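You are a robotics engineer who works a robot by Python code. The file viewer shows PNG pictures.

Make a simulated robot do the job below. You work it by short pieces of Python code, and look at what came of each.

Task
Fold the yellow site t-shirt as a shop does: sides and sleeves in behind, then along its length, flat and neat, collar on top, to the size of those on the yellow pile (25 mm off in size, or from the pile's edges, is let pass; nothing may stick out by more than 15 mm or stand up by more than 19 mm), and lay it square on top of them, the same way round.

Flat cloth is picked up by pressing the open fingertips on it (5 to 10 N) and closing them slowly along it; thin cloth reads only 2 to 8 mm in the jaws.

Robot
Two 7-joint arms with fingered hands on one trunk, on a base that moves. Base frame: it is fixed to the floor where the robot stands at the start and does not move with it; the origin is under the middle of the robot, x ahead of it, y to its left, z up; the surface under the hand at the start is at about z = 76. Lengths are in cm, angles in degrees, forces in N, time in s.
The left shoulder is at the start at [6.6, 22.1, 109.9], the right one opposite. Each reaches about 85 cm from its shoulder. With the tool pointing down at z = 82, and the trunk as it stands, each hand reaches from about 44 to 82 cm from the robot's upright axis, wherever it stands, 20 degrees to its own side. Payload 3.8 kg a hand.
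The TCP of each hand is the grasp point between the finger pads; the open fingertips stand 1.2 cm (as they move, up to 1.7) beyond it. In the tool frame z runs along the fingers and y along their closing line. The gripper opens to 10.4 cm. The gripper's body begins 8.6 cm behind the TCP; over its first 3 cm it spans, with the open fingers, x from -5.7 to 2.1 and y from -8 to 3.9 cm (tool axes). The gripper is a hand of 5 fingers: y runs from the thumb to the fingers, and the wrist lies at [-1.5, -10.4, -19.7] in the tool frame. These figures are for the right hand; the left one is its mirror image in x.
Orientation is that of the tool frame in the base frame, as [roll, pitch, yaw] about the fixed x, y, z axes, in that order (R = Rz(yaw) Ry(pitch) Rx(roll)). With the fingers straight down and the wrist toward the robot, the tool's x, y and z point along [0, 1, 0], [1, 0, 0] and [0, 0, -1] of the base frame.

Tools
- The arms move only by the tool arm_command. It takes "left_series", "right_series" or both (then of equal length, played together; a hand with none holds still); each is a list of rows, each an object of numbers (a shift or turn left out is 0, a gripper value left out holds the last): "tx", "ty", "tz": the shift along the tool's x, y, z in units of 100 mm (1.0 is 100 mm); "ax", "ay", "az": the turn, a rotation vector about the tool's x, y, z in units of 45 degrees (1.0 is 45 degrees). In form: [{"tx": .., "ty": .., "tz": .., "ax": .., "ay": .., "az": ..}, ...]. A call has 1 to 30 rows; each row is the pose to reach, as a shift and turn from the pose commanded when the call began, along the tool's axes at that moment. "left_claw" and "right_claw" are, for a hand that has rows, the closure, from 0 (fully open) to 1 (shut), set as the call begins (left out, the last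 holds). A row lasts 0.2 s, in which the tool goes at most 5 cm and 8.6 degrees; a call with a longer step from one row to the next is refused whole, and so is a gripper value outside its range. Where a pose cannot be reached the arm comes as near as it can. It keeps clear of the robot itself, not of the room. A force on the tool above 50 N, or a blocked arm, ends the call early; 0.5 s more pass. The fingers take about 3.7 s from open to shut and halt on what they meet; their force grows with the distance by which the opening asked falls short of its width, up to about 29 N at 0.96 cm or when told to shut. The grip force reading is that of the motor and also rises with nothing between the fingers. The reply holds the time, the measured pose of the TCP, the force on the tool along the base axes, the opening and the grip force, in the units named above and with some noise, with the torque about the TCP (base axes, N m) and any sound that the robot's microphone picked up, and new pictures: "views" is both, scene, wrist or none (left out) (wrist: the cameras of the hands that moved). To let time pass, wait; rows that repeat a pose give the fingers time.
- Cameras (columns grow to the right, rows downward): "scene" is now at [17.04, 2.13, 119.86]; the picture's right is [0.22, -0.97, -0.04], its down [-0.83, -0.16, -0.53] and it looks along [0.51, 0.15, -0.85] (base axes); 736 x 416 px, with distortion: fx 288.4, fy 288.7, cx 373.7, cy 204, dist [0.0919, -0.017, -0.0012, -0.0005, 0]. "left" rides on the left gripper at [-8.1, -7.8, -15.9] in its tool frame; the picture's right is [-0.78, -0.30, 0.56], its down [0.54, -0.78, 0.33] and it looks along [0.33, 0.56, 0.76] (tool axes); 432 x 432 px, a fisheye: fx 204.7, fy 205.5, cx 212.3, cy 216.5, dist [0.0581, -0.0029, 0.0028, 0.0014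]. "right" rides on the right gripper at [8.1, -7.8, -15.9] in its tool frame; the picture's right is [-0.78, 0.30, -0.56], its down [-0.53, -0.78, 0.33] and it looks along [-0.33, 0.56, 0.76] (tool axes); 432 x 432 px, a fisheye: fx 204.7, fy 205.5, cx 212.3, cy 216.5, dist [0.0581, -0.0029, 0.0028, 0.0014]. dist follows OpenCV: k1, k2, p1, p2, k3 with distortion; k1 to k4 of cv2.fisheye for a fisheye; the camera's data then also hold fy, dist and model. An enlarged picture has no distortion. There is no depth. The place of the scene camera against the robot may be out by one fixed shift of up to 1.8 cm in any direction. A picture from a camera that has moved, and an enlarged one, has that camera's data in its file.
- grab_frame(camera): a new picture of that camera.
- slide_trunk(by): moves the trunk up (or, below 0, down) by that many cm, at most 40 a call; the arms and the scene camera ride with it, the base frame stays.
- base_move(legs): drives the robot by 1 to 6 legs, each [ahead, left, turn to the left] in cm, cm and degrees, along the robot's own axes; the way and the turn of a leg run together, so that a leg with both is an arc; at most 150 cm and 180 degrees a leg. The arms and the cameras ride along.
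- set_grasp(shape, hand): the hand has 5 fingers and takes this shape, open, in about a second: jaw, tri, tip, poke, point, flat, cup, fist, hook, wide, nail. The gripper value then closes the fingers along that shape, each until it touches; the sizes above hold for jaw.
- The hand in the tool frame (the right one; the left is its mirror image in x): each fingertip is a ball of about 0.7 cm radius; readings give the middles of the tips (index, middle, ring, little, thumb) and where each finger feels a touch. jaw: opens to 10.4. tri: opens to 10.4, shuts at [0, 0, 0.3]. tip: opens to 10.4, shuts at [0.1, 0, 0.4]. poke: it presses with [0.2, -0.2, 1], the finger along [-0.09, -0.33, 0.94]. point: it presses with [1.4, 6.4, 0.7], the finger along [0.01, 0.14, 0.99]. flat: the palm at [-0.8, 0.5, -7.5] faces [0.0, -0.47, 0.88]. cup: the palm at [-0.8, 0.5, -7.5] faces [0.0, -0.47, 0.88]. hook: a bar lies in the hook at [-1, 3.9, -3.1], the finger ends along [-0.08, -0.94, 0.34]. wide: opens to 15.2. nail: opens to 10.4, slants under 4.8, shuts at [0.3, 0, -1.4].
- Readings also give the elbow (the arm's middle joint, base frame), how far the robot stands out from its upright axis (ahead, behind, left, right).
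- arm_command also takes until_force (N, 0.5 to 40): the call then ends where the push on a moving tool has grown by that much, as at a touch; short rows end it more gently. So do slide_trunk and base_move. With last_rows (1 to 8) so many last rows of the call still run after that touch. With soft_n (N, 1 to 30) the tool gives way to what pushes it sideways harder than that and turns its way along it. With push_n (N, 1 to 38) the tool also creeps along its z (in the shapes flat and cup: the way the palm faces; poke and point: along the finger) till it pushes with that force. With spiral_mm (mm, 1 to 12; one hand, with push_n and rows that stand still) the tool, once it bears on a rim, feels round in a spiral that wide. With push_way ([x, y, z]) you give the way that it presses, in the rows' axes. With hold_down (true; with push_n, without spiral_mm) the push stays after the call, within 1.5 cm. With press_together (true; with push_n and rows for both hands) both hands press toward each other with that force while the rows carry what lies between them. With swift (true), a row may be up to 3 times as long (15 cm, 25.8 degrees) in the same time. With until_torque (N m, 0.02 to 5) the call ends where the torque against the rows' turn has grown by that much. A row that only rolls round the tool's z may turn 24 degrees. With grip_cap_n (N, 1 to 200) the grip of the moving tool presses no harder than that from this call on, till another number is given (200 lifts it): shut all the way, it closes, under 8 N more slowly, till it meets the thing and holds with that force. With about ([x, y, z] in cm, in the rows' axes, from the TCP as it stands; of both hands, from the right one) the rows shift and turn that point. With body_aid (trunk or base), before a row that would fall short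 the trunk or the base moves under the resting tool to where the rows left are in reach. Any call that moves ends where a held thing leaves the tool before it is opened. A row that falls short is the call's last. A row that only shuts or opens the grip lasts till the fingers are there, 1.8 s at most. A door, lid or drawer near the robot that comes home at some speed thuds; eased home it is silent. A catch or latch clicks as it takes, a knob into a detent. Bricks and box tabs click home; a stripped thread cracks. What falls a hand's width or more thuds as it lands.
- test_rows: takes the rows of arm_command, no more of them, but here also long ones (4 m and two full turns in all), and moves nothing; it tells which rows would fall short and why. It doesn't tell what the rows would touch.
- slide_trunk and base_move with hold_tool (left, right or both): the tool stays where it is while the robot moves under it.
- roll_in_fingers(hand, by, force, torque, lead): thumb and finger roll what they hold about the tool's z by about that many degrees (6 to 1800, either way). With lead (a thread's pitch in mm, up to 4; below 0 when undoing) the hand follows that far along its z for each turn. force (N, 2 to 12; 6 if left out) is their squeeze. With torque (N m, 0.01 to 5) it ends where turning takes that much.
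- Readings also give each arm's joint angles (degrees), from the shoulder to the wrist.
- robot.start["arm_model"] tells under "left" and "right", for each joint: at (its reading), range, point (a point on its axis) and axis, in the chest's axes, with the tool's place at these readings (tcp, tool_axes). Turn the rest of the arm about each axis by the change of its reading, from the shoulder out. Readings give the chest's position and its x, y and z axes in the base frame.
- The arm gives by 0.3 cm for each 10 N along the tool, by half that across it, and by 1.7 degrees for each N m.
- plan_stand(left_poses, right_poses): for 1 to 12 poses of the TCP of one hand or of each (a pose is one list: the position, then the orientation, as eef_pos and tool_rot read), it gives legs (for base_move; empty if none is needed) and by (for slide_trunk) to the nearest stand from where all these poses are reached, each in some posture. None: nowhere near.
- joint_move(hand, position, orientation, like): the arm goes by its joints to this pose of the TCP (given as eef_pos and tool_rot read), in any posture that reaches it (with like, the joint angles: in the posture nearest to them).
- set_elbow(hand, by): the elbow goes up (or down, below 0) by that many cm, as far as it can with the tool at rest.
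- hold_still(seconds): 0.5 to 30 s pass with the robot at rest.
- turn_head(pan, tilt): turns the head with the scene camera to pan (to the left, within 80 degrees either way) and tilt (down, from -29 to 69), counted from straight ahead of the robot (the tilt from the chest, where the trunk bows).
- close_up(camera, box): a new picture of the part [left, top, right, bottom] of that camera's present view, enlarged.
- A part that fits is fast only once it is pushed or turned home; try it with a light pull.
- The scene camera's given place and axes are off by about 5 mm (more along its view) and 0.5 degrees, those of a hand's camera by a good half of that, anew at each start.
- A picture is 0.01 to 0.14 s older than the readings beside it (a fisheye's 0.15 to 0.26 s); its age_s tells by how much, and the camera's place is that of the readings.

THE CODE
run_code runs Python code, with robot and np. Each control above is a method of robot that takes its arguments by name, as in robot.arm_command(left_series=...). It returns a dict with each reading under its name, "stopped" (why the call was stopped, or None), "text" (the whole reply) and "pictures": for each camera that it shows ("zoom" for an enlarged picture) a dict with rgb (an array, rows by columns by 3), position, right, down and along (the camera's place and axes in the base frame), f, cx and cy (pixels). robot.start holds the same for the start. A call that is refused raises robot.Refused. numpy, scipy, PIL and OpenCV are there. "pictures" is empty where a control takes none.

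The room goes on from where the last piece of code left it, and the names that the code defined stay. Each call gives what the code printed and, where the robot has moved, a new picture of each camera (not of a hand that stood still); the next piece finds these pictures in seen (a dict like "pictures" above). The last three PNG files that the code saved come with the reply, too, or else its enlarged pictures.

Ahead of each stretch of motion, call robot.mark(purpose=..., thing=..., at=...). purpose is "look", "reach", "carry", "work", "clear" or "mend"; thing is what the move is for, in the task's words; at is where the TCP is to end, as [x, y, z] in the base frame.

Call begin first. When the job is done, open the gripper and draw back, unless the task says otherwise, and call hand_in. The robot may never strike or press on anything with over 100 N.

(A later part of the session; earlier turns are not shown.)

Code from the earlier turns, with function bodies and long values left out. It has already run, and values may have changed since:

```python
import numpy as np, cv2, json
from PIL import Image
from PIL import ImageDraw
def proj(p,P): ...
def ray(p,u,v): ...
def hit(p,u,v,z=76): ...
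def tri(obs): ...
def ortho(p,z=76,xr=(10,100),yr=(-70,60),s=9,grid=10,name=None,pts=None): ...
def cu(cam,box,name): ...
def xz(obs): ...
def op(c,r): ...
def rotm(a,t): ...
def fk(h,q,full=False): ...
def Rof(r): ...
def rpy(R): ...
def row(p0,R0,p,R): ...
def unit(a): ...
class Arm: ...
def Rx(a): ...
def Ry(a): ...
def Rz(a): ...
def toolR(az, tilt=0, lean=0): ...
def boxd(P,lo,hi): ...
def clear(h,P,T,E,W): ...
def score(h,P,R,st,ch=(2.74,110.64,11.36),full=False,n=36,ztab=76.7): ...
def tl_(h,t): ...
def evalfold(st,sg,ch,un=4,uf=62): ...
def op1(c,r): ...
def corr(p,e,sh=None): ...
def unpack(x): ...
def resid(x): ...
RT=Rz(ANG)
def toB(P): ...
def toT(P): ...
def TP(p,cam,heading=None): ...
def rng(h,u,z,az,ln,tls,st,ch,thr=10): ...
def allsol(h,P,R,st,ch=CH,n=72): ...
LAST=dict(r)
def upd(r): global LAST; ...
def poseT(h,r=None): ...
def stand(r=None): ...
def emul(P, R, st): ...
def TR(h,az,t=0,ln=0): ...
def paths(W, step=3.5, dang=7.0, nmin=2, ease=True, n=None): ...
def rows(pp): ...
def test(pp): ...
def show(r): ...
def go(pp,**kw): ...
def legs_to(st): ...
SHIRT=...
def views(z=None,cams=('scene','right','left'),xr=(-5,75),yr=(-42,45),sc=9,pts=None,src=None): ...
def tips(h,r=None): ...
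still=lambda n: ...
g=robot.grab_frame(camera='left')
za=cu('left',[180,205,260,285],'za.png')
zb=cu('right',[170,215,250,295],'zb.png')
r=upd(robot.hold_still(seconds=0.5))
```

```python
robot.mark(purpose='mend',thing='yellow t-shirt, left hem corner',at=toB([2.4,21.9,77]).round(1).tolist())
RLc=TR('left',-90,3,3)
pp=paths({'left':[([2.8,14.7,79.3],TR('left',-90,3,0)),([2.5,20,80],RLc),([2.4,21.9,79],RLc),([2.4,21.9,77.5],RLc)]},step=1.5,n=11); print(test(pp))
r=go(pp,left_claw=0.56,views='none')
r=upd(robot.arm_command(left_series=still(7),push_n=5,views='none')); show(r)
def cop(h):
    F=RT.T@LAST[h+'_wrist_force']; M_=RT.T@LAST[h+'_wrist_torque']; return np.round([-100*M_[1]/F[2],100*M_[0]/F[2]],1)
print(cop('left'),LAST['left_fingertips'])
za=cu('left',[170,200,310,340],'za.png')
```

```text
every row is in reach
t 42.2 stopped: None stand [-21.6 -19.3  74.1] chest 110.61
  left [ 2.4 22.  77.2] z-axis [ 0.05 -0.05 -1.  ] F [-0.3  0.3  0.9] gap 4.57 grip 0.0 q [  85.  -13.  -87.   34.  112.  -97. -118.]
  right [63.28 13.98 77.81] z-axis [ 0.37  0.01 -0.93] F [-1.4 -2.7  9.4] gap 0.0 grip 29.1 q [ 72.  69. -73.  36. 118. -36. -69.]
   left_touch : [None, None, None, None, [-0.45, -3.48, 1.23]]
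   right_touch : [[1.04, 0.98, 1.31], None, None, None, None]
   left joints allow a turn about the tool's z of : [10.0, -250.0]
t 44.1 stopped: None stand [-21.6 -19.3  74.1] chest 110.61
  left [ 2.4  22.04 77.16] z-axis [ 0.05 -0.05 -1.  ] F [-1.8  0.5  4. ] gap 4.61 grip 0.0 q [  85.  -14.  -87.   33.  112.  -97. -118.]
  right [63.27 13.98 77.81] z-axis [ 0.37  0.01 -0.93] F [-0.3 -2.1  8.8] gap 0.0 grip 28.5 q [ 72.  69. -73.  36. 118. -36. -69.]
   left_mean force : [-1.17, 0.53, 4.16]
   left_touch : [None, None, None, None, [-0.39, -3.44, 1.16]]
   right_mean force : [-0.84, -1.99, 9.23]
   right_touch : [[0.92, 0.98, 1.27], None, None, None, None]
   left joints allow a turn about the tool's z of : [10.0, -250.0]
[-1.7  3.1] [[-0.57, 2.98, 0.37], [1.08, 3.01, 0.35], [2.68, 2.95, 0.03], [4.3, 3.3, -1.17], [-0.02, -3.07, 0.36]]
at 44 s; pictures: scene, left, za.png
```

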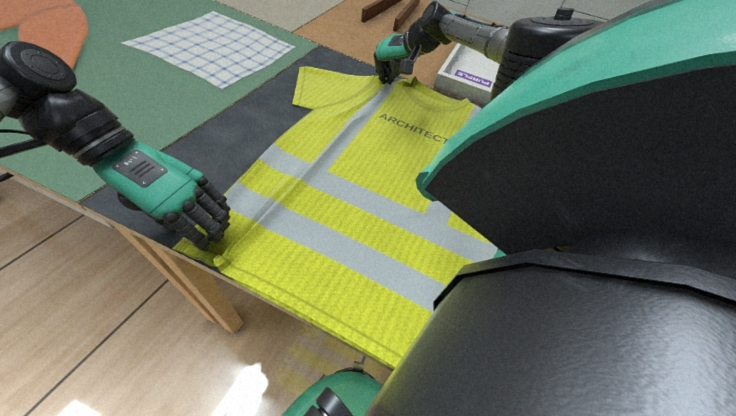

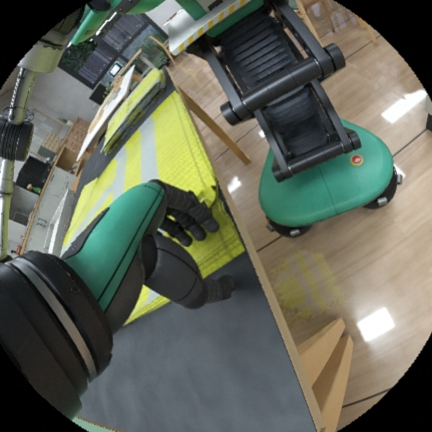

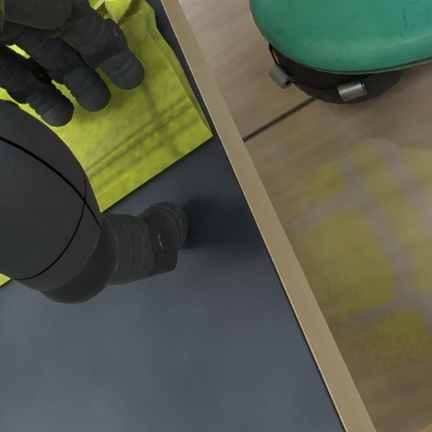

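```python
robot.mark(purpose='work',thing='yellow t-shirt, pinch the left hem corner',at=LAST['left_eef_pos'])
r=upd(robot.arm_command(left_series=[dict(ax=0.8/45)]*14,left_claw=1,push_n=5,grip_cap_n=6,views='none')); show(r)
print(cop('left'),LAST['left_fingertips'])
za=cu('left',[170,200,270,300],'za.png')
```

```text
t 47.1 stopped: None stand [-21.6 -19.3  74.1] chest 110.61
  left [ 2.42 22.18 77.21] z-axis [ 0.05 -0.03 -1.  ] F [0.1 2.4 4.1] gap 0.0 grip 6.2 q [  86.  -13.  -87.   35.  112.  -97. -117.]
  right [63.28 13.98 77.81] z-axis [ 0.37  0.01 -0.93] F [-0.9 -2.5  9.5] gap 0.0 grip 29.1 q [ 72.  69. -73.  36. 118. -36. -69.]
   left_mean force : [0.23, 2.37, 4.83]
   left_touch : [None, None, None, None, [-0.26, -1.62, 1.3]]
   right_mean force : [-1.06, -2.16, 9.48]
   right_touch : [[0.98, 0.96, 1.35], None, None, None, None]
   left joints allow a turn about the tool's z of : [10.0, -250.0]
[0.4 1. ] [[-0.54, 0.32, 0.45], [1.11, 0.13, 0.46], [2.7, 0.01, 0.05], [4.27, 0.27, -1.25], [0.07, -1.09, 0.52]]
at 47 s; pictures: scene, left, za.png
```

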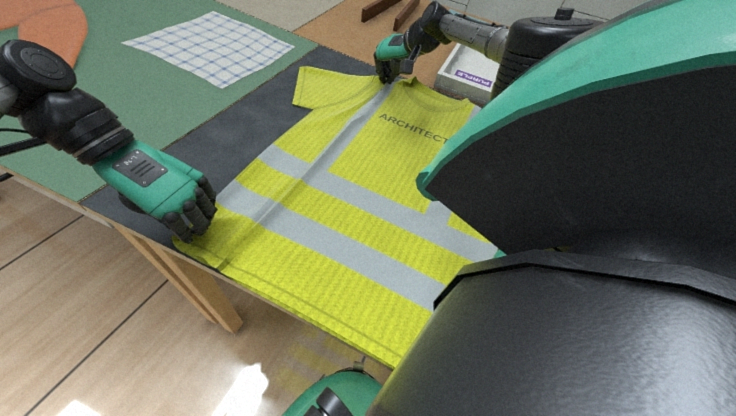

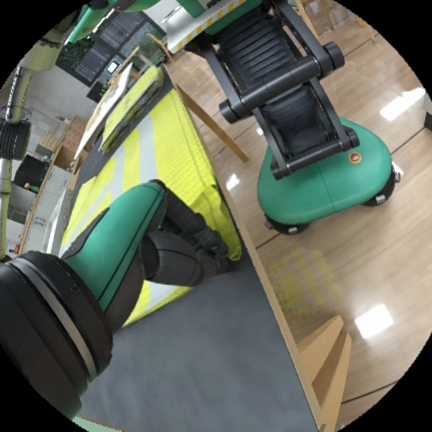

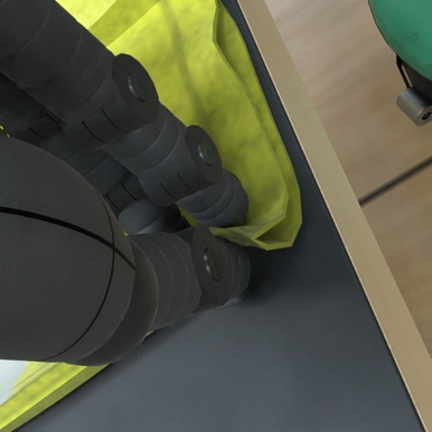

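```python
PL,RLn=poseT('left'); PR,RRn=poseT('right')
pp=paths({'left':[(PL+[0,0.2,0.9],RLn),([-1.6,24.3,78.0],RLn)],'right':[(PR+[0,0,0.8],RRn),([59.5,14.2,78.6],RRn)]},step=.9); print(len(pp['left']),test(pp))
robot.mark(purpose='work',thing='yellow t-shirt, hem over the table edge',at=toB([-1.6,24.3,78]).round(1).tolist())
r=go(pp,grip_cap_n=22,views='none')
print(LAST['left_fingertips'],LAST['right_fingertips'])
za=cu('left',[140,120,300,300],'za.png'); zb=cu('right',[140,170,290,320],'zb.png'); zc=cu('scene',[130,190,400,380],'zc.png')
```

```text
8 every row is in reach
t 49.8 stopped: None stand [-21.6 -19.3  74.1] chest 110.6
  left [-1.56 24.12 77.76] z-axis [ 0.05 -0.04 -1.  ] F [ 1.3 -0.3 -0.1] gap 0.0 grip 21.7 q [  85.   -3.  -85.   47.  111.  -98. -115.]
  right [59.57 14.29 78.03] z-axis [ 0.37  0.01 -0.93] F [0.2 0.2 0.5] gap 0.0 grip 10.2 q [ 71.  79. -77.  57. 108. -30. -51.]
   left joints allow a turn about the tool's z of : [60.0, -270.0]
   right joints allow a turn about the tool's z of : [0.0, -30.0]
[[-0.72, 0.29, 0.35], [1.11, 0.13, 0.46], [2.7, 0.01, 0.05], [4.27, 0.27, -1.25], [-0.01, -0.82, 0.39]] [[0.72, 0.16, 0.31], [-0.98, -0.83, -0.03], [-2.71, -0.13, 0.09], [-4.25, 0.21, -1.18], [-0.1, 0.93, -0.21]]
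at 50 s; pictures: scene, right, left, za.png, zb.png, zc.png
```

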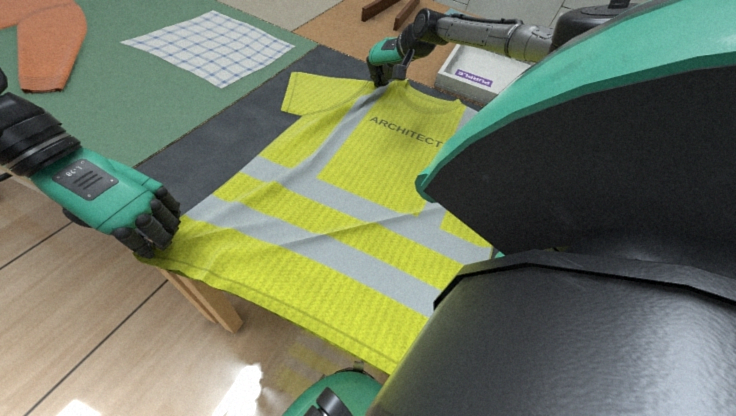

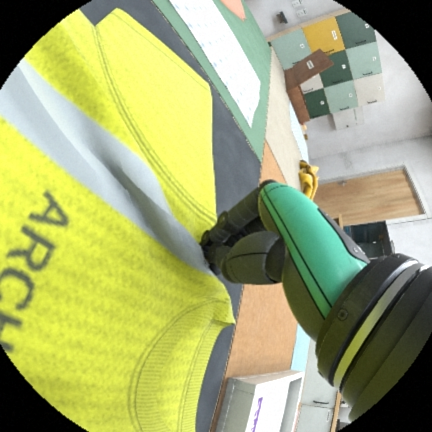

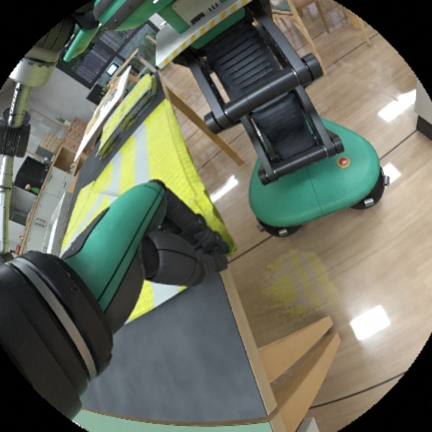

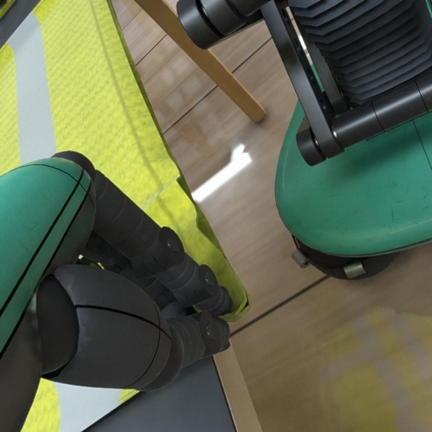

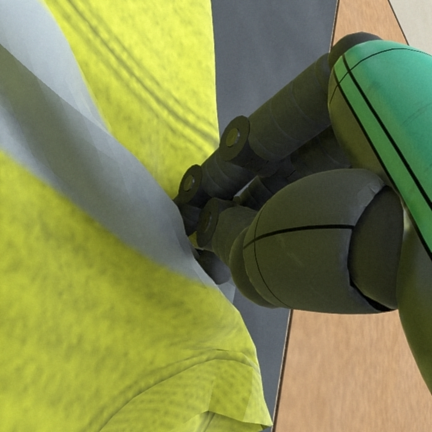

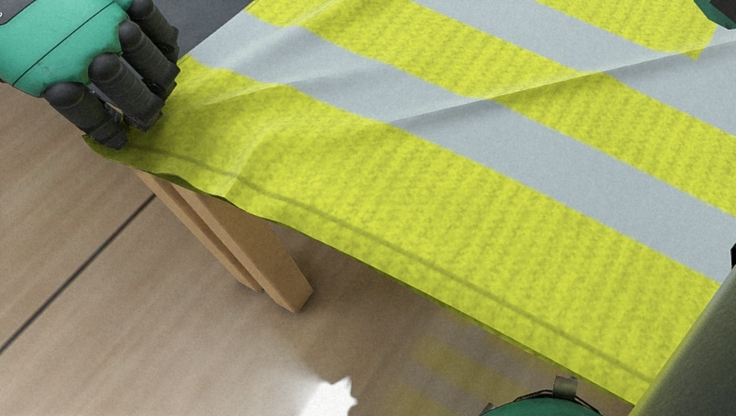

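```python
SO=np.array([.7,.9])
ortho(TP(seen['scene'],'scene'),z=76.6,xr=(-8,75),yr=(-25,45),s=11,grid=5,name='o0.png',pts=np.array(SHIRT)+SO)
ortho(TP(seen['right'],'right'),z=76.7,xr=(35,72),yr=(-8,42),s=18,grid=5,name='o1.png',pts=tips('right'))
ortho(TP(seen['left'],'left'),z=75.9,xr=(-8,20),yr=(-25,32),s=18,grid=5,name='o2.png',pts=tips('left'))
```

```text
at 50 s; pictures: o0.png, o1.png, o2.png
```

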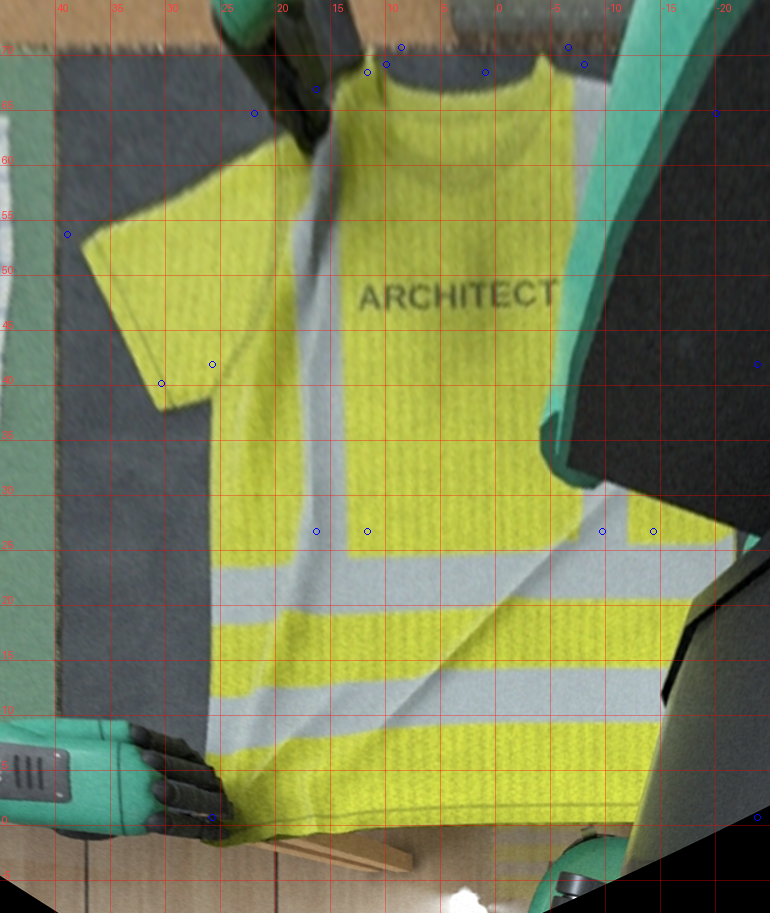

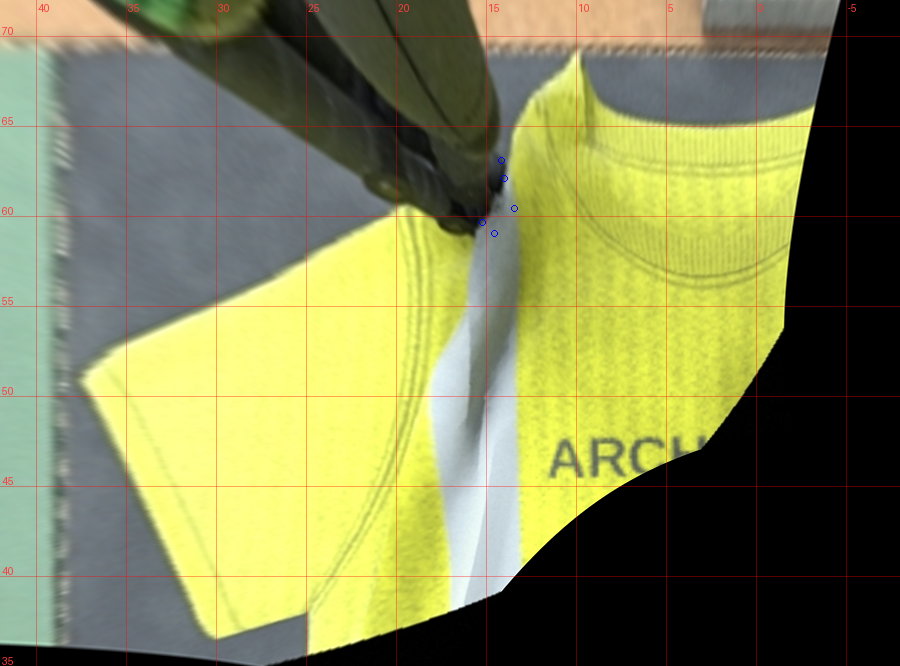

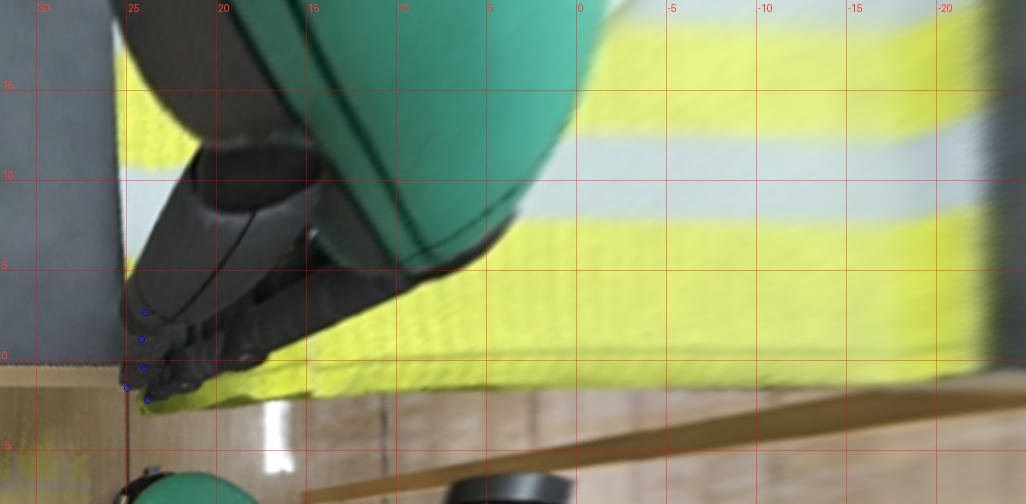

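```python
PL,RLn=poseT('left'); PR,RRn=poseT('right')
RRe=TR('right',0,0,2)
pp=paths({'left':[([-2.3,24.5,77.7],RLn),([-3.6,24.9,77.3],RLn)],'right':[(PR+[0,0,3],RRn),([60.5,14.5,82.5],RRe)]},step=1.2,dang=7.5); print(len(pp['left']),test(pp))
```

```text
17 every row is in reach
at 50 s; pictures: scene
```

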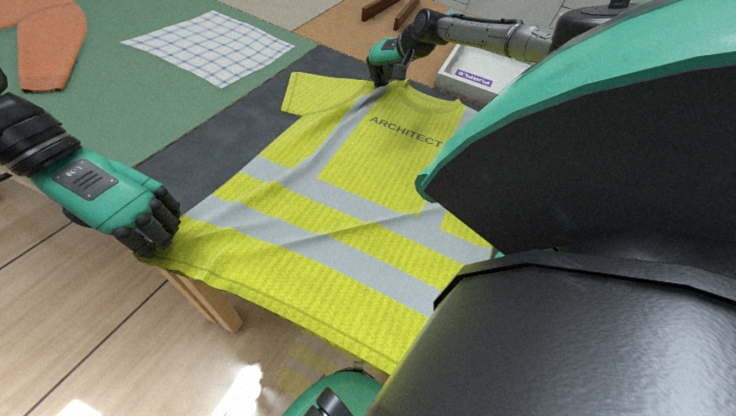

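```python
robot.mark(purpose='mend',thing='yellow t-shirt, left shoulder seam',at=toB([60.5,14.5,82.5]).round(1).tolist())
r=go(pp,right_claw=0.58,grip_cap_n=12,views='both')
print(LAST['left_fingertips'],LAST['right_fingertips'])
pc=r['pictures']
ortho(TP(pc['scene'],'scene'),z=76.6,xr=(-8,75),yr=(-25,45),s=11,grid=5,name='o0.png',pts=np.array(SHIRT)+SO)
ortho(TP(pc['right'],'right'),z=76.7,xr=(45,72),yr=(-8,42),s=18,grid=5,name='o1.png',pts=tips('right'))
ortho(TP(pc['left'],'left'),z=75.9,xr=(-8,20),yr=(-25,32),s=18,grid=5,name='o2.png',pts=tips('left'))
```

```text
t 53.7 stopped: None stand [-21.6 -19.3  74.1] chest 110.57
  left [-3.62 24.88 77.31] z-axis [ 0.05 -0.04 -1.  ] F [ 1.2 -0.4  0.4] gap 0.0 grip 11.6 q [  84.    2.  -85.   51.  110.  -98. -116.]
  right [60.47 14.6  82.51] z-axis [ 0.04 -0.   -1.  ] F [ 0.2 -0.1 -0.1] gap 4.3 grip 0.1 q [ 83.  69. -77.  55.  50. -66.  70.]
   left joints allow a turn about the tool's z of : [60.0, -270.0]
   right joints allow a turn about the tool's z of : [30.0, -70.0]
[[-0.68, 0.43, 0.52], [1.09, 0.23, 0.49], [2.7, 0.01, 0.05], [4.27, 0.27, -1.25], [0.02, -0.76, 0.4]] [[0.6, 2.84, 0.41], [-1.11, 2.9, 0.38], [-2.79, 2.93, -0.03], [-4.38, 3.21, -1.2], [-0.04, -2.98, 0.34]]
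at 54 s; pictures: scene, right, left, o0.png, o1.png, o2.png
```

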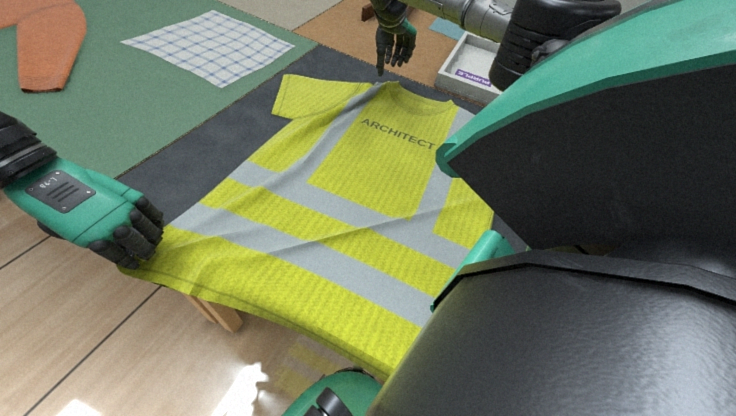

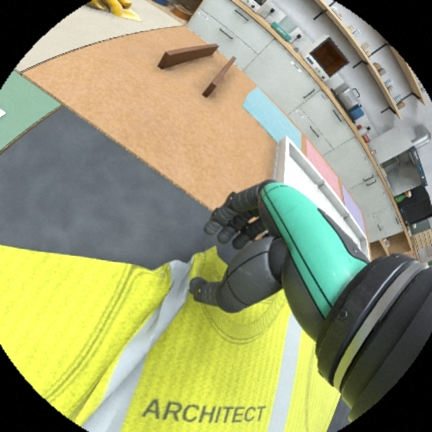

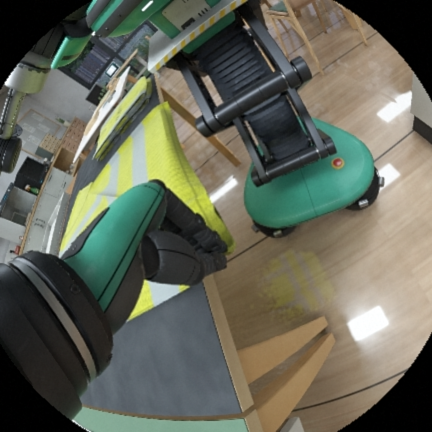

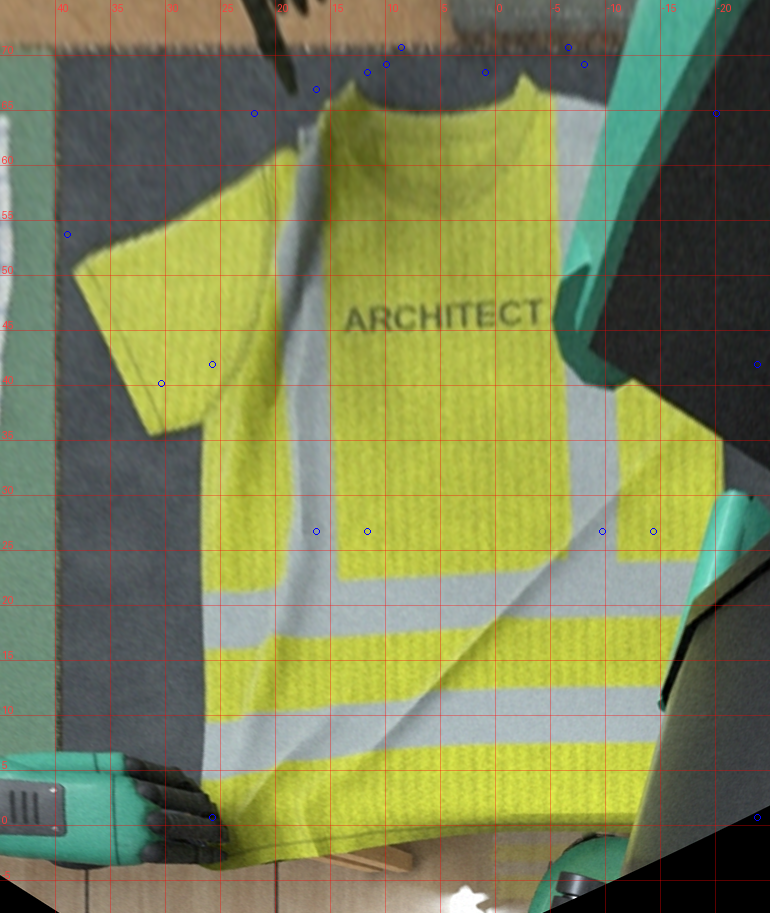

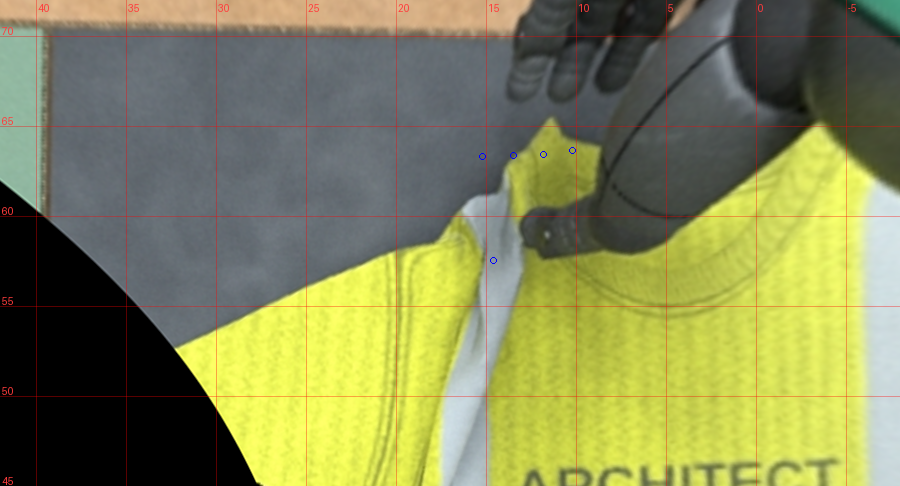

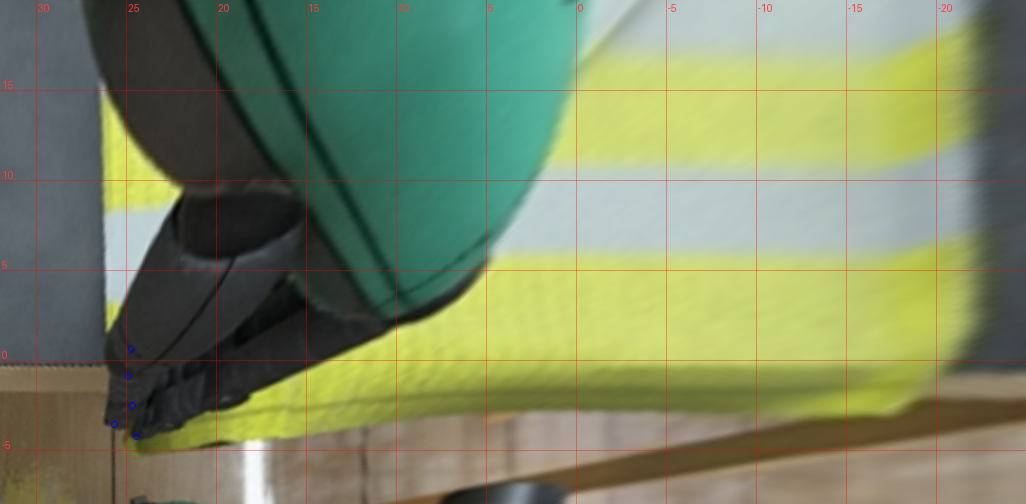

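```python
zb=cu('right',[120,220,240,340],'zb.png')
st=stand()
def best(h,P,R,sg=-1):
    o=allsol(h,P,R,st)
    if o is None: return 'None'
    Q,Ew,sc,mg,cl=o; sc=np.minimum(mg,cl*5+5); m=np.where(Q[:,5]*sg>0,sc,-99); i=np.argmax(m); return '%s E%s mg %.0f cl %.1f'%(Q[i].round(),Ew[i].round(),mg[i],cl[i])
for az in(-15,-30,-45):
    print('az',az)
    for nm,P,ln in(('below',[-4,16,73],75),('grip',[-1.5,16,77],65),('top',[-1.5,-1,98],50),('top',[-1.5,3,96],50),('end',[-1.5,23,77.5],60),('pick2',[-1.5,-5,77],65),('top2',[-1.5,18,99],50)):
        print('  ',nm,best('left',P,TR('left',az,0,ln)))
for P in([60,15,77.7],[60,-5,103],[60,23,78.5],[60,-5,77.7],[60,19,103]): print(P,best('right',P,TR('right',0,0,0)),'|',best('right',P,TR('right',0,0,25)))
```

```text
az -15
   below [  16.    9.  -26.   71.  130.  -77. -117.] E[-43.  -1.  81.] mg 32 cl 5.5
   grip [  19.   17.  -35.   87.  127.  -59. -105.] E[-46.   1.  82.] mg 37 cl 8.1
   top [-73. 140.  68. 146. -43. -21. 123.] E[-50.  21. 111.] mg -7 cl -2.6
   top [  7.   7. -33. 140.  65. -66. -40.] E[-43.  -6.  81.] mg 4 cl 1.1
   end [ 29.  15. -32.  78. 122. -63. -98.] E[-44.   5.  83.] mg 38 cl 7.7
   pick2 [ -11.   19.  -42.  112.  112.  -48. -112.] E[-51. -13.  83.] mg 32 cl -1.3
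   top2 [ 31.   6. -20. 117.  84. -71. -43.] E[-40.   6.  83.] mg 27 cl 5.5
az -30
   below [  31.    9.  -36.   55.  134.  -89. -115.] E[-40.   5.  83.] mg 26 cl 5.7
   grip [  30.   12.  -36.   73.  125.  -77. -101.] E[-42.   5.  83.] mg 35 cl 6.7
   top [ 14.   2. -35. 136.  75. -76. -40.] E[-40.  -3.  81.] mg 8 cl 0.9
   top [ 16.   2. -30. 129.  81. -78. -46.] E[-39.  -2.  81.] mg 15 cl 2.7
   end [  43.   11.  -38.   59.  126.  -80. -101.] E[-40.  11.  86.] mg 34 cl 7.8
   pick2 [   8.   24.  -53.  105.  122.  -52. -107.] E[-50.  -4.  82.] mg 39 cl 3.4
   top2 [ 47.  18. -32. 103. 110. -68. -54.] E[-43.  13.  88.] mg 41 cl 10.5
az -45
   below [  51.    2.  -62.   26.  151. -105. -122.] E[-34.  12.  88.] mg 10 cl 6.0
   grip [  46.   10.  -52.   54.  137.  -89. -106.] E[-39.  11.  87.] mg 26 cl 7.6
   top [ 28.   5. -37. 124.  93. -78. -45.] E[-39.   3.  82.] mg 20 cl 4.1
   top [ 29.   5. -34. 117.  97. -81. -51.] E[-39.   4.  83.] mg 27 cl 4.6
   end [  58.   -2.  -35.   28.  118. -102. -108.] E[-32.  14.  92.] mg 12 cl 6.9
   pick2 [  20.   19.  -57.   96.  123.  -66. -102.] E[-47.   1.  82.] mg 41 cl 6.5
   top2 [ 60.  18. -43.  88. 127. -78. -66.] E[-42.  17.  93.] mg 37 cl 11.4
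[60, 15, 77.7] [  97.   63. -111.   46.   69.  -54.   74.] E[ 30. -11. 108.] mg 30 cl 20.6 | [ 82.  68. -97.  66.  24. -63. 106.] E[ 30. -14. 105.] mg 50 cl 21.3
[60, -5, 103] [105.  18.  71.  80. -76. -74. -24.] E[ 20.   4. 113.] mg 41 cl 14.0 | [ 64.  17.  57. 104. -35. -75. -15.] E[18. -0. 95.] mg 40 cl 13.5
[60, 23, 78.5] None | [  93.   48. -118.   41.   41.  -56.  104.] E[ 26.  -4. 105.] mg 25 cl 18.1
[60, -5, 77.7] [-17.  63.  36.  81.  36. -68.  55.] E[ 26. -30.  98.] mg 47 cl 21.8 | [-14.  43.  36.  94.  -5. -59.  66.] E[ 20. -31.  91.] mg 50 cl 18.0
[60, 19, 103] [-48. 136.  29.  27. 106. -69.  51.] E[ 26.  -5. 119.] mg 11 cl 17.3 | [ 72.  21.  27.  67. -48. -72.  27.] E[19.  2. 99.] mg 43 cl 14.2
at 54 s; pictures: zb.png
```

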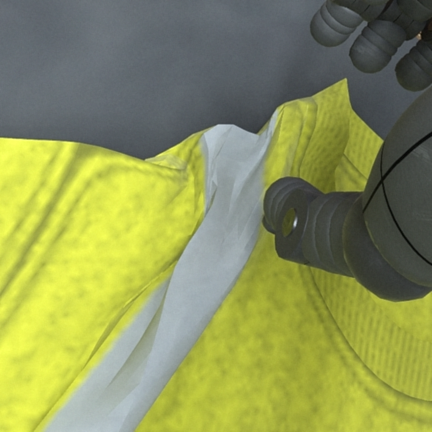

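```python
robot.mark(purpose='mend',thing='yellow t-shirt, pleat at the left shoulder',at=toB([59.6,24,78]).round(1).tolist())
Rp=TR('right',0,0,10)
pp=paths({'right':[([60.2,19.5,81],Rp),([60.1,20.3,78.5],Rp)]},step=1.6); print(test(pp),test({'right':[([59.6,24,78.2],Rp)]}))
r=go(pp,views='none')
P,R=poseT('right')
pp={'right':[(P,R)]*4+[(P+np.array([-.5,3.6,0])*k/6,R) for k in range(1,7)]}
r=go(pp,push_n=3.5,views='none')
P,R=poseT('right')
pp=paths({'right':[(P+[0,0,2.5],R),([60.5,17,81.5],TR('right',0,0,3))]},step=2); r=go(pp,views='wrist')
ortho(TP(r['pictures']['right'],'right'),z=76.7,xr=(45,72),yr=(-8,42),s=22,grid=5,name='o1.png',pts=tips('right'))
```

```text
every row is in reach every row is in reach
t 55.7 stopped: None stand [-21.6 -19.3  74.1] chest 110.57
  left [-3.63 24.89 77.31] z-axis [ 0.05 -0.04 -1.  ] F [ 1.3 -0.4  0.2] gap 0.0 grip 11.9 q [  84.    2.  -85.   51.  110.  -98. -116.]
  right [60.11 20.23 78.47] z-axis [ 0.17 -0.   -0.98] F [-0.1 -0.1  0.3] gap 4.3 grip 0.1 q [ 80.  56. -79.  43.  39. -60.  79.]
   right joints allow a turn about the tool's z of : [20.0, -50.0]
t 58.1 stopped: None stand [-21.6 -19.3  74.1] chest 110.57
  left [-3.66 24.88 77.31] z-axis [ 0.05 -0.04 -1.  ] F [ 1.3 -0.5  0.2] gap 0.0 grip 11.8 q [  84.    2.  -85.   51.  110.  -98. -116.]
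  right [59.74 23.79 77.96] z-axis [ 0.17 -0.   -0.99] F [ 0.7 -1.2  2.9] gap 4.35 grip 0.1 q [ 83.  41. -77.  20.  40. -54.  72.]
   right joints allow a turn about the tool's z of : [0.0, -50.0]
t 60.2 stopped: None stand [-21.6 -19.3  74.1] chest 110.57
  left [-3.58 24.88 77.36] z-axis [ 0.05 -0.04 -1.  ] F [ 1.1 -0.5  0. ] gap 0.0 grip 11.7 q [  84.    2.  -85.   51.  110.  -98. -116.]
  right [60.44 16.97 81.39] z-axis [ 0.05 -0.   -1.  ] F [ 0.1  0.  -0.2] gap 4.33 grip 0.1 q [ 80.  63. -72.  48.  46. -65.  70.]
   right joints allow a turn about the tool's z of : [20.0, -70.0]
at 60 s; pictures: scene, right, o1.png
```

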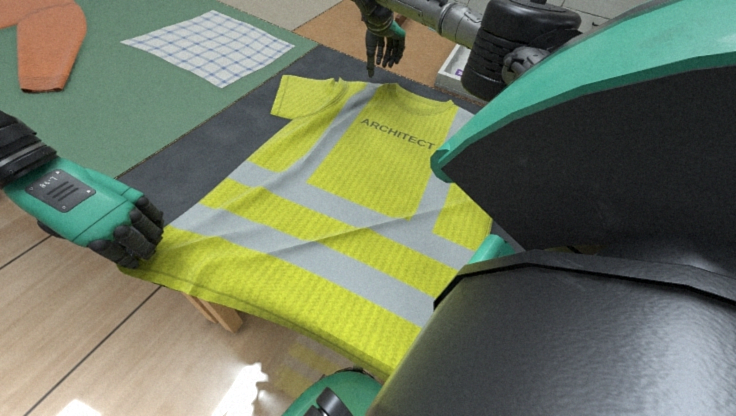

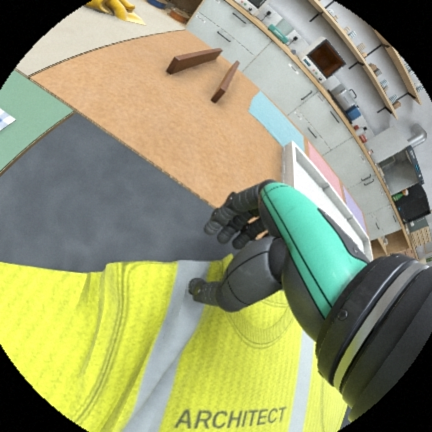

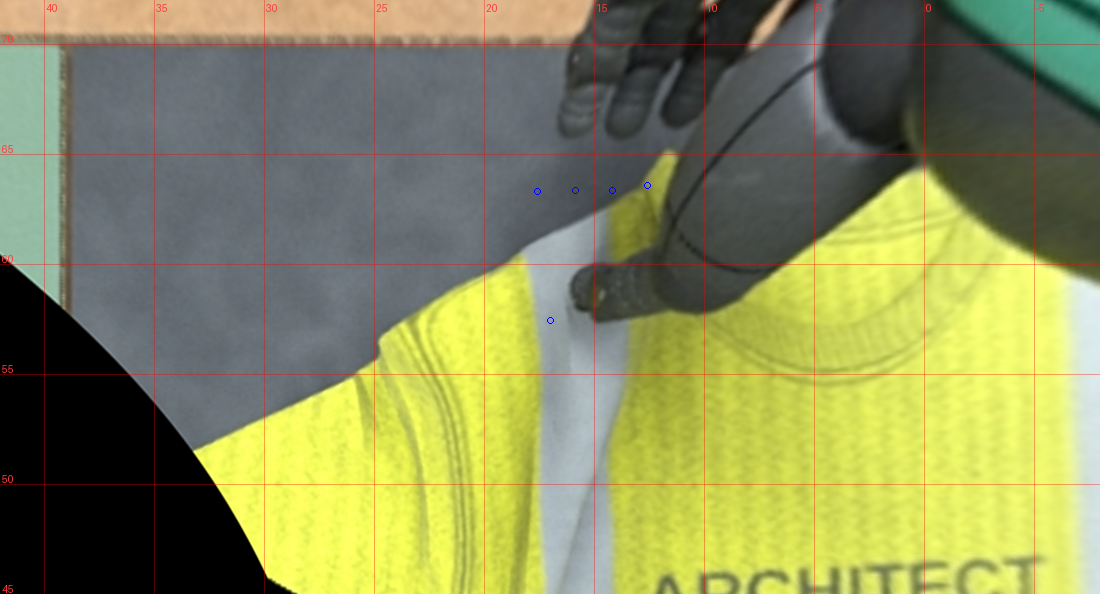

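```python
PL,RLn=poseT('left'); PR,RRn=poseT('right')
RRe=TR('right',12,0,0.5); RLe=TR('left',-25,0,70)
pp=paths({'left':[(PL+[0,0,1.2],RLn),([-8,22,80],TR('left',-65,0,25)),([-9.5,17.5,76.5],RLe)],'right':[(PR,RRn),([60.2,16.3,80.3],RRe),([60.2,16.2,78.2],RRe)]},step=1.2,dang=7.5); print(len(pp['left']),test(pp))
robot.mark(purpose='reach',thing='yellow t-shirt, left fold line at shoulder and hem',at=toB([60.2,16.2,77.7]).round(1).tolist())
r=go(pp,left_claw=0.33,views='none')
r=upd(robot.arm_command(right_series=still(5),push_n=5,views='none')); show(r); print(cop('right'))
za=cu('right',[160,200,280,320],'za.png')
```

```text
16 every row is in reach
t 63.8 stopped: None stand [-21.6 -19.3  74.1] chest 110.56
  left [-9.57 17.63 76.44] z-axis [ 0.85 -0.4  -0.34] F [-0.3  0.2  0.1] gap 6.95 grip 0.1 q [  27.   28.  -42.   78.  145.  -76. -112.]
  right [60.25 16.25 78.17] z-axis [ 0.01 -0.   -1.  ] F [ 0.2 -0.5  0.1] gap 4.33 grip 0.2 q [ 75.  66. -71.  49.  54. -55.  56.]
   left joints allow a turn about the tool's z of : [90.0, -130.0]
   right joints allow a turn about the tool's z of : [30.0, -50.0]
t 65.1 stopped: None stand [-21.6 -19.3  74.1] chest 110.55
  left [-9.62 17.6  76.43] z-axis [ 0.85 -0.4  -0.34] F [-0.4  0.1  0.3] gap 6.95 grip 0.0 q [  27.   28.  -42.   78.  145.  -76. -112.]
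  right [60.18 16.29 77.59] z-axis [ 0.01  0.   -1.  ] F [-0.4 -0.4  4.5] gap 4.33 grip 0.1 q [ 74.  65. -71.  48.  54. -54.  56.]
   left_mean force : [-0.32, 0.16, 0.29]
   right_mean force : [0.06, -0.04, 1.77]
   right joints allow a turn about the tool's z of : [30.0, -50.0]
[-4.  -0.1]
at 65 s; pictures: scene, right, left, za.png
```

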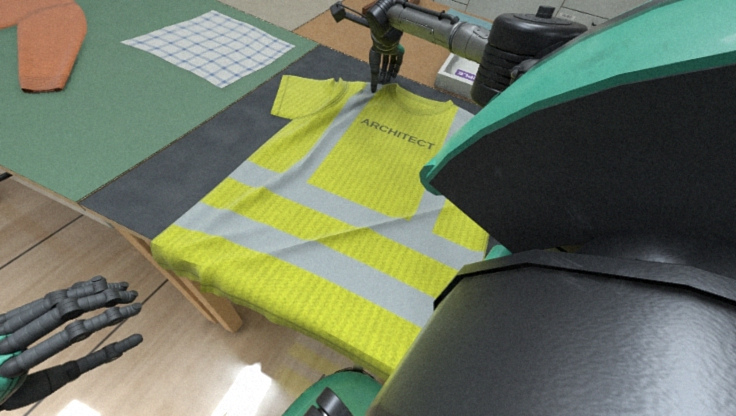

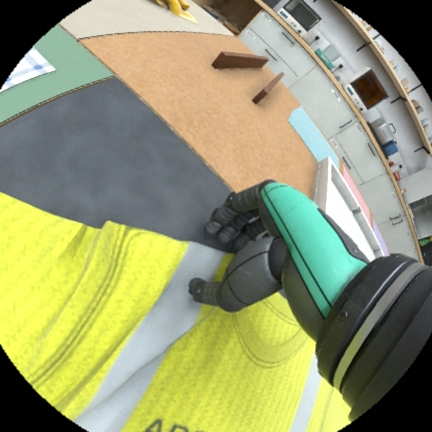

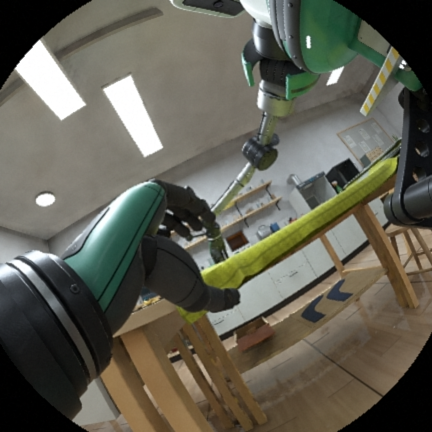

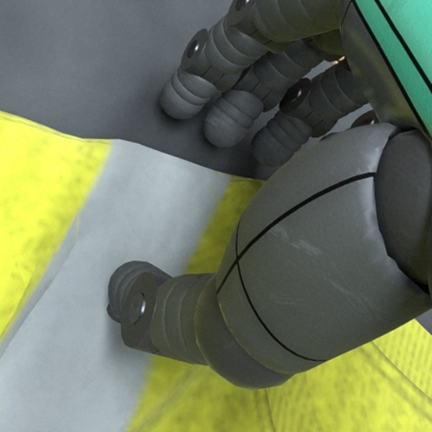

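```python
robot.mark(purpose='work',thing='yellow t-shirt, pinch the left shoulder seam',at=LAST['right_eef_pos'])
r=upd(robot.arm_command(right_series=[dict(ax=0.6/45)]*14,right_claw=1,push_n=5,grip_cap_n=6,views='none')); show(r)
print(cop('right'),LAST['right_fingertips'])
za=cu('right',[160,200,260,300],'za.png'); zb=cu('left',[160,210,320,340],'zb.png'); zc=cu('scene',[130,200,300,340],'zc.png')
```

```text
t 68.4 stopped: None stand [-21.6 -19.3  74.1] chest 110.55
  left [-9.64 17.59 76.47] z-axis [ 0.85 -0.4  -0.34] F [-0.4  0.2  0.2] gap 6.95 grip 0.1 q [  27.   28.  -42.   78.  145.  -76. -112.]
  right [60.14 16.29 77.61] z-axis [ 0.  0. -1.] F [-1.  -0.5  5. ] gap 0.0 grip 5.9 q [ 74.  65. -70.  48.  55. -54.  56.]
   left_mean force : [-0.37, 0.17, 0.33]
   right_mean force : [-1.49, -0.18, 4.84]
   right joints allow a turn about the tool's z of : [30.0, -50.0]
[-2.4 -0.1] [[0.65, -0.1, 0.24], [-1.09, 0.07, 0.42], [-2.7, -0.02, -0.01], [-4.24, 0.13, -1.21], [-0.03, -1.76, 0.23]]
at 68 s; pictures: scene, right, za.png, zb.png, zc.png
```

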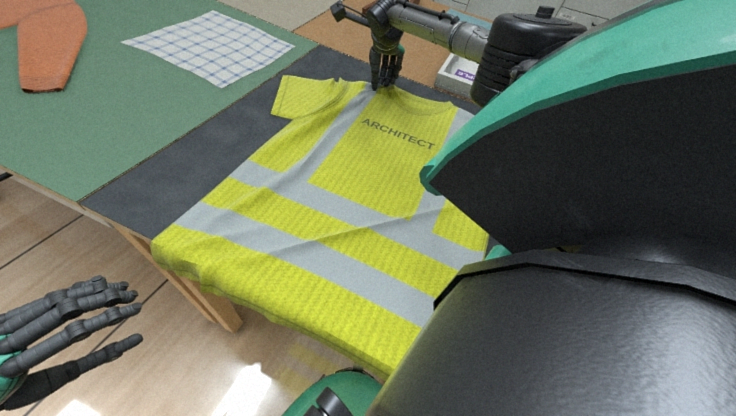

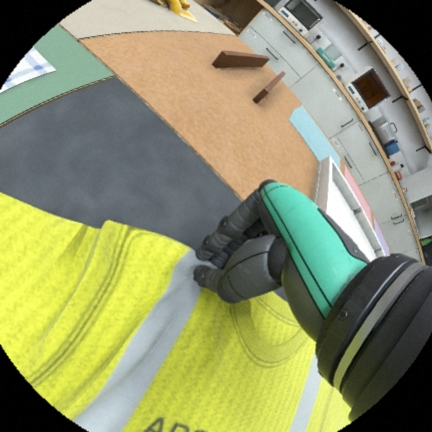

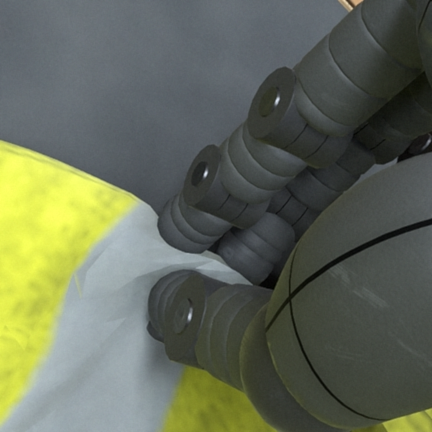

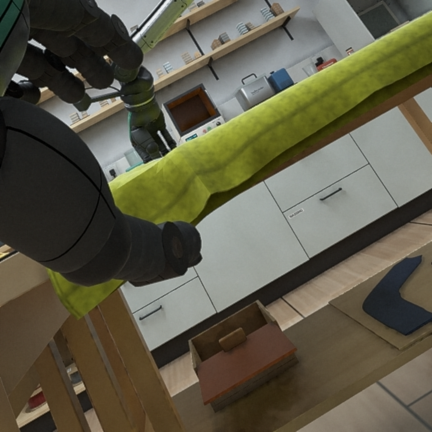

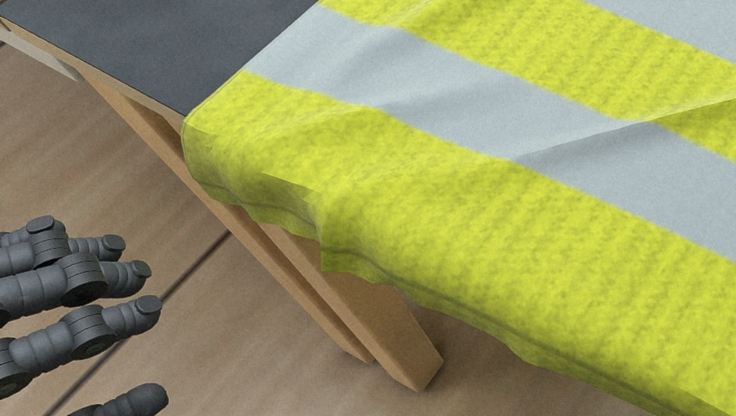

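```python
ZB=TP(zb,'left'); ZC=TP(zc,'scene'); ZC['position']=ZC['position']-[1.0,0,0.7]
print('kink',tri([(ZB,212,196),(ZC,322,268)]),'corner',tri([(ZB,78,318),(ZC,190,180)]))
print(ZB['position'])
def hitu(p,a,b,u):
    w=ray(p,a,b); return (p['position']+w*(u-p['position'][0])/w[0]).round(2)
print('table underside edge',hitu(ZB,330,143,-.3),hitu(ZB,420,85,-.3),hitu(ZB,5,300,-.3),'top',hitu(ZB,5,255,-.3))
print('hem',[hitu(ZB,a,b,-1.5) for a,b in((212,196),(245,187),(300,140),(400,78),(195,222))])
im=Image.fromarray(zb['rgb']).resize((1080,1080),Image.LANCZOS).point(lambda x:255*(x/255)**.7); d=ImageDraw.Draw(im)
for z,cl in((75.85,'red'),(74,'blue')):
    for v in range(-20,36,5):
        a,b,_=proj(ZB,[-.3,v,z]); d.ellipse([a*2.5-3,b*2.5-3,a*2.5+3,b*2.5+3],fill=cl); d.text((a*2.5+4,b*2.5),str(v),fill=cl)
im.save('zb.png')
ortho(TP(seen['scene'],'scene'),z=76.6,xr=(-6,30),yr=(-22,32),s=18,grid=5,name='o0.png')
```

```text
kink (array([-2.54460108, 15.99702916, 72.59868036]), [0.63, 0.63]) corner (array([-1.51431684, 25.79597148, 70.75617007]), [1.02, 1.02])
[-29.27112882  17.64445642  74.35213425]
table underside edge [-0.3   7.45 71.4 ] [-0.3   0.65 71.72] [-0.3  28.57 72.8 ] top [-0.3  27.6  74.99]
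hem [array([-1.5 , 15.36, 72.21]), array([-1.5 , 13.46, 71.75]), array([-1.5 ,  9.28, 72.48]), array([-1.5 ,  2.1 , 72.73]), array([-1.5 , 16.91, 71.46])]
at 68 s; pictures: zb.png, o0.png
```

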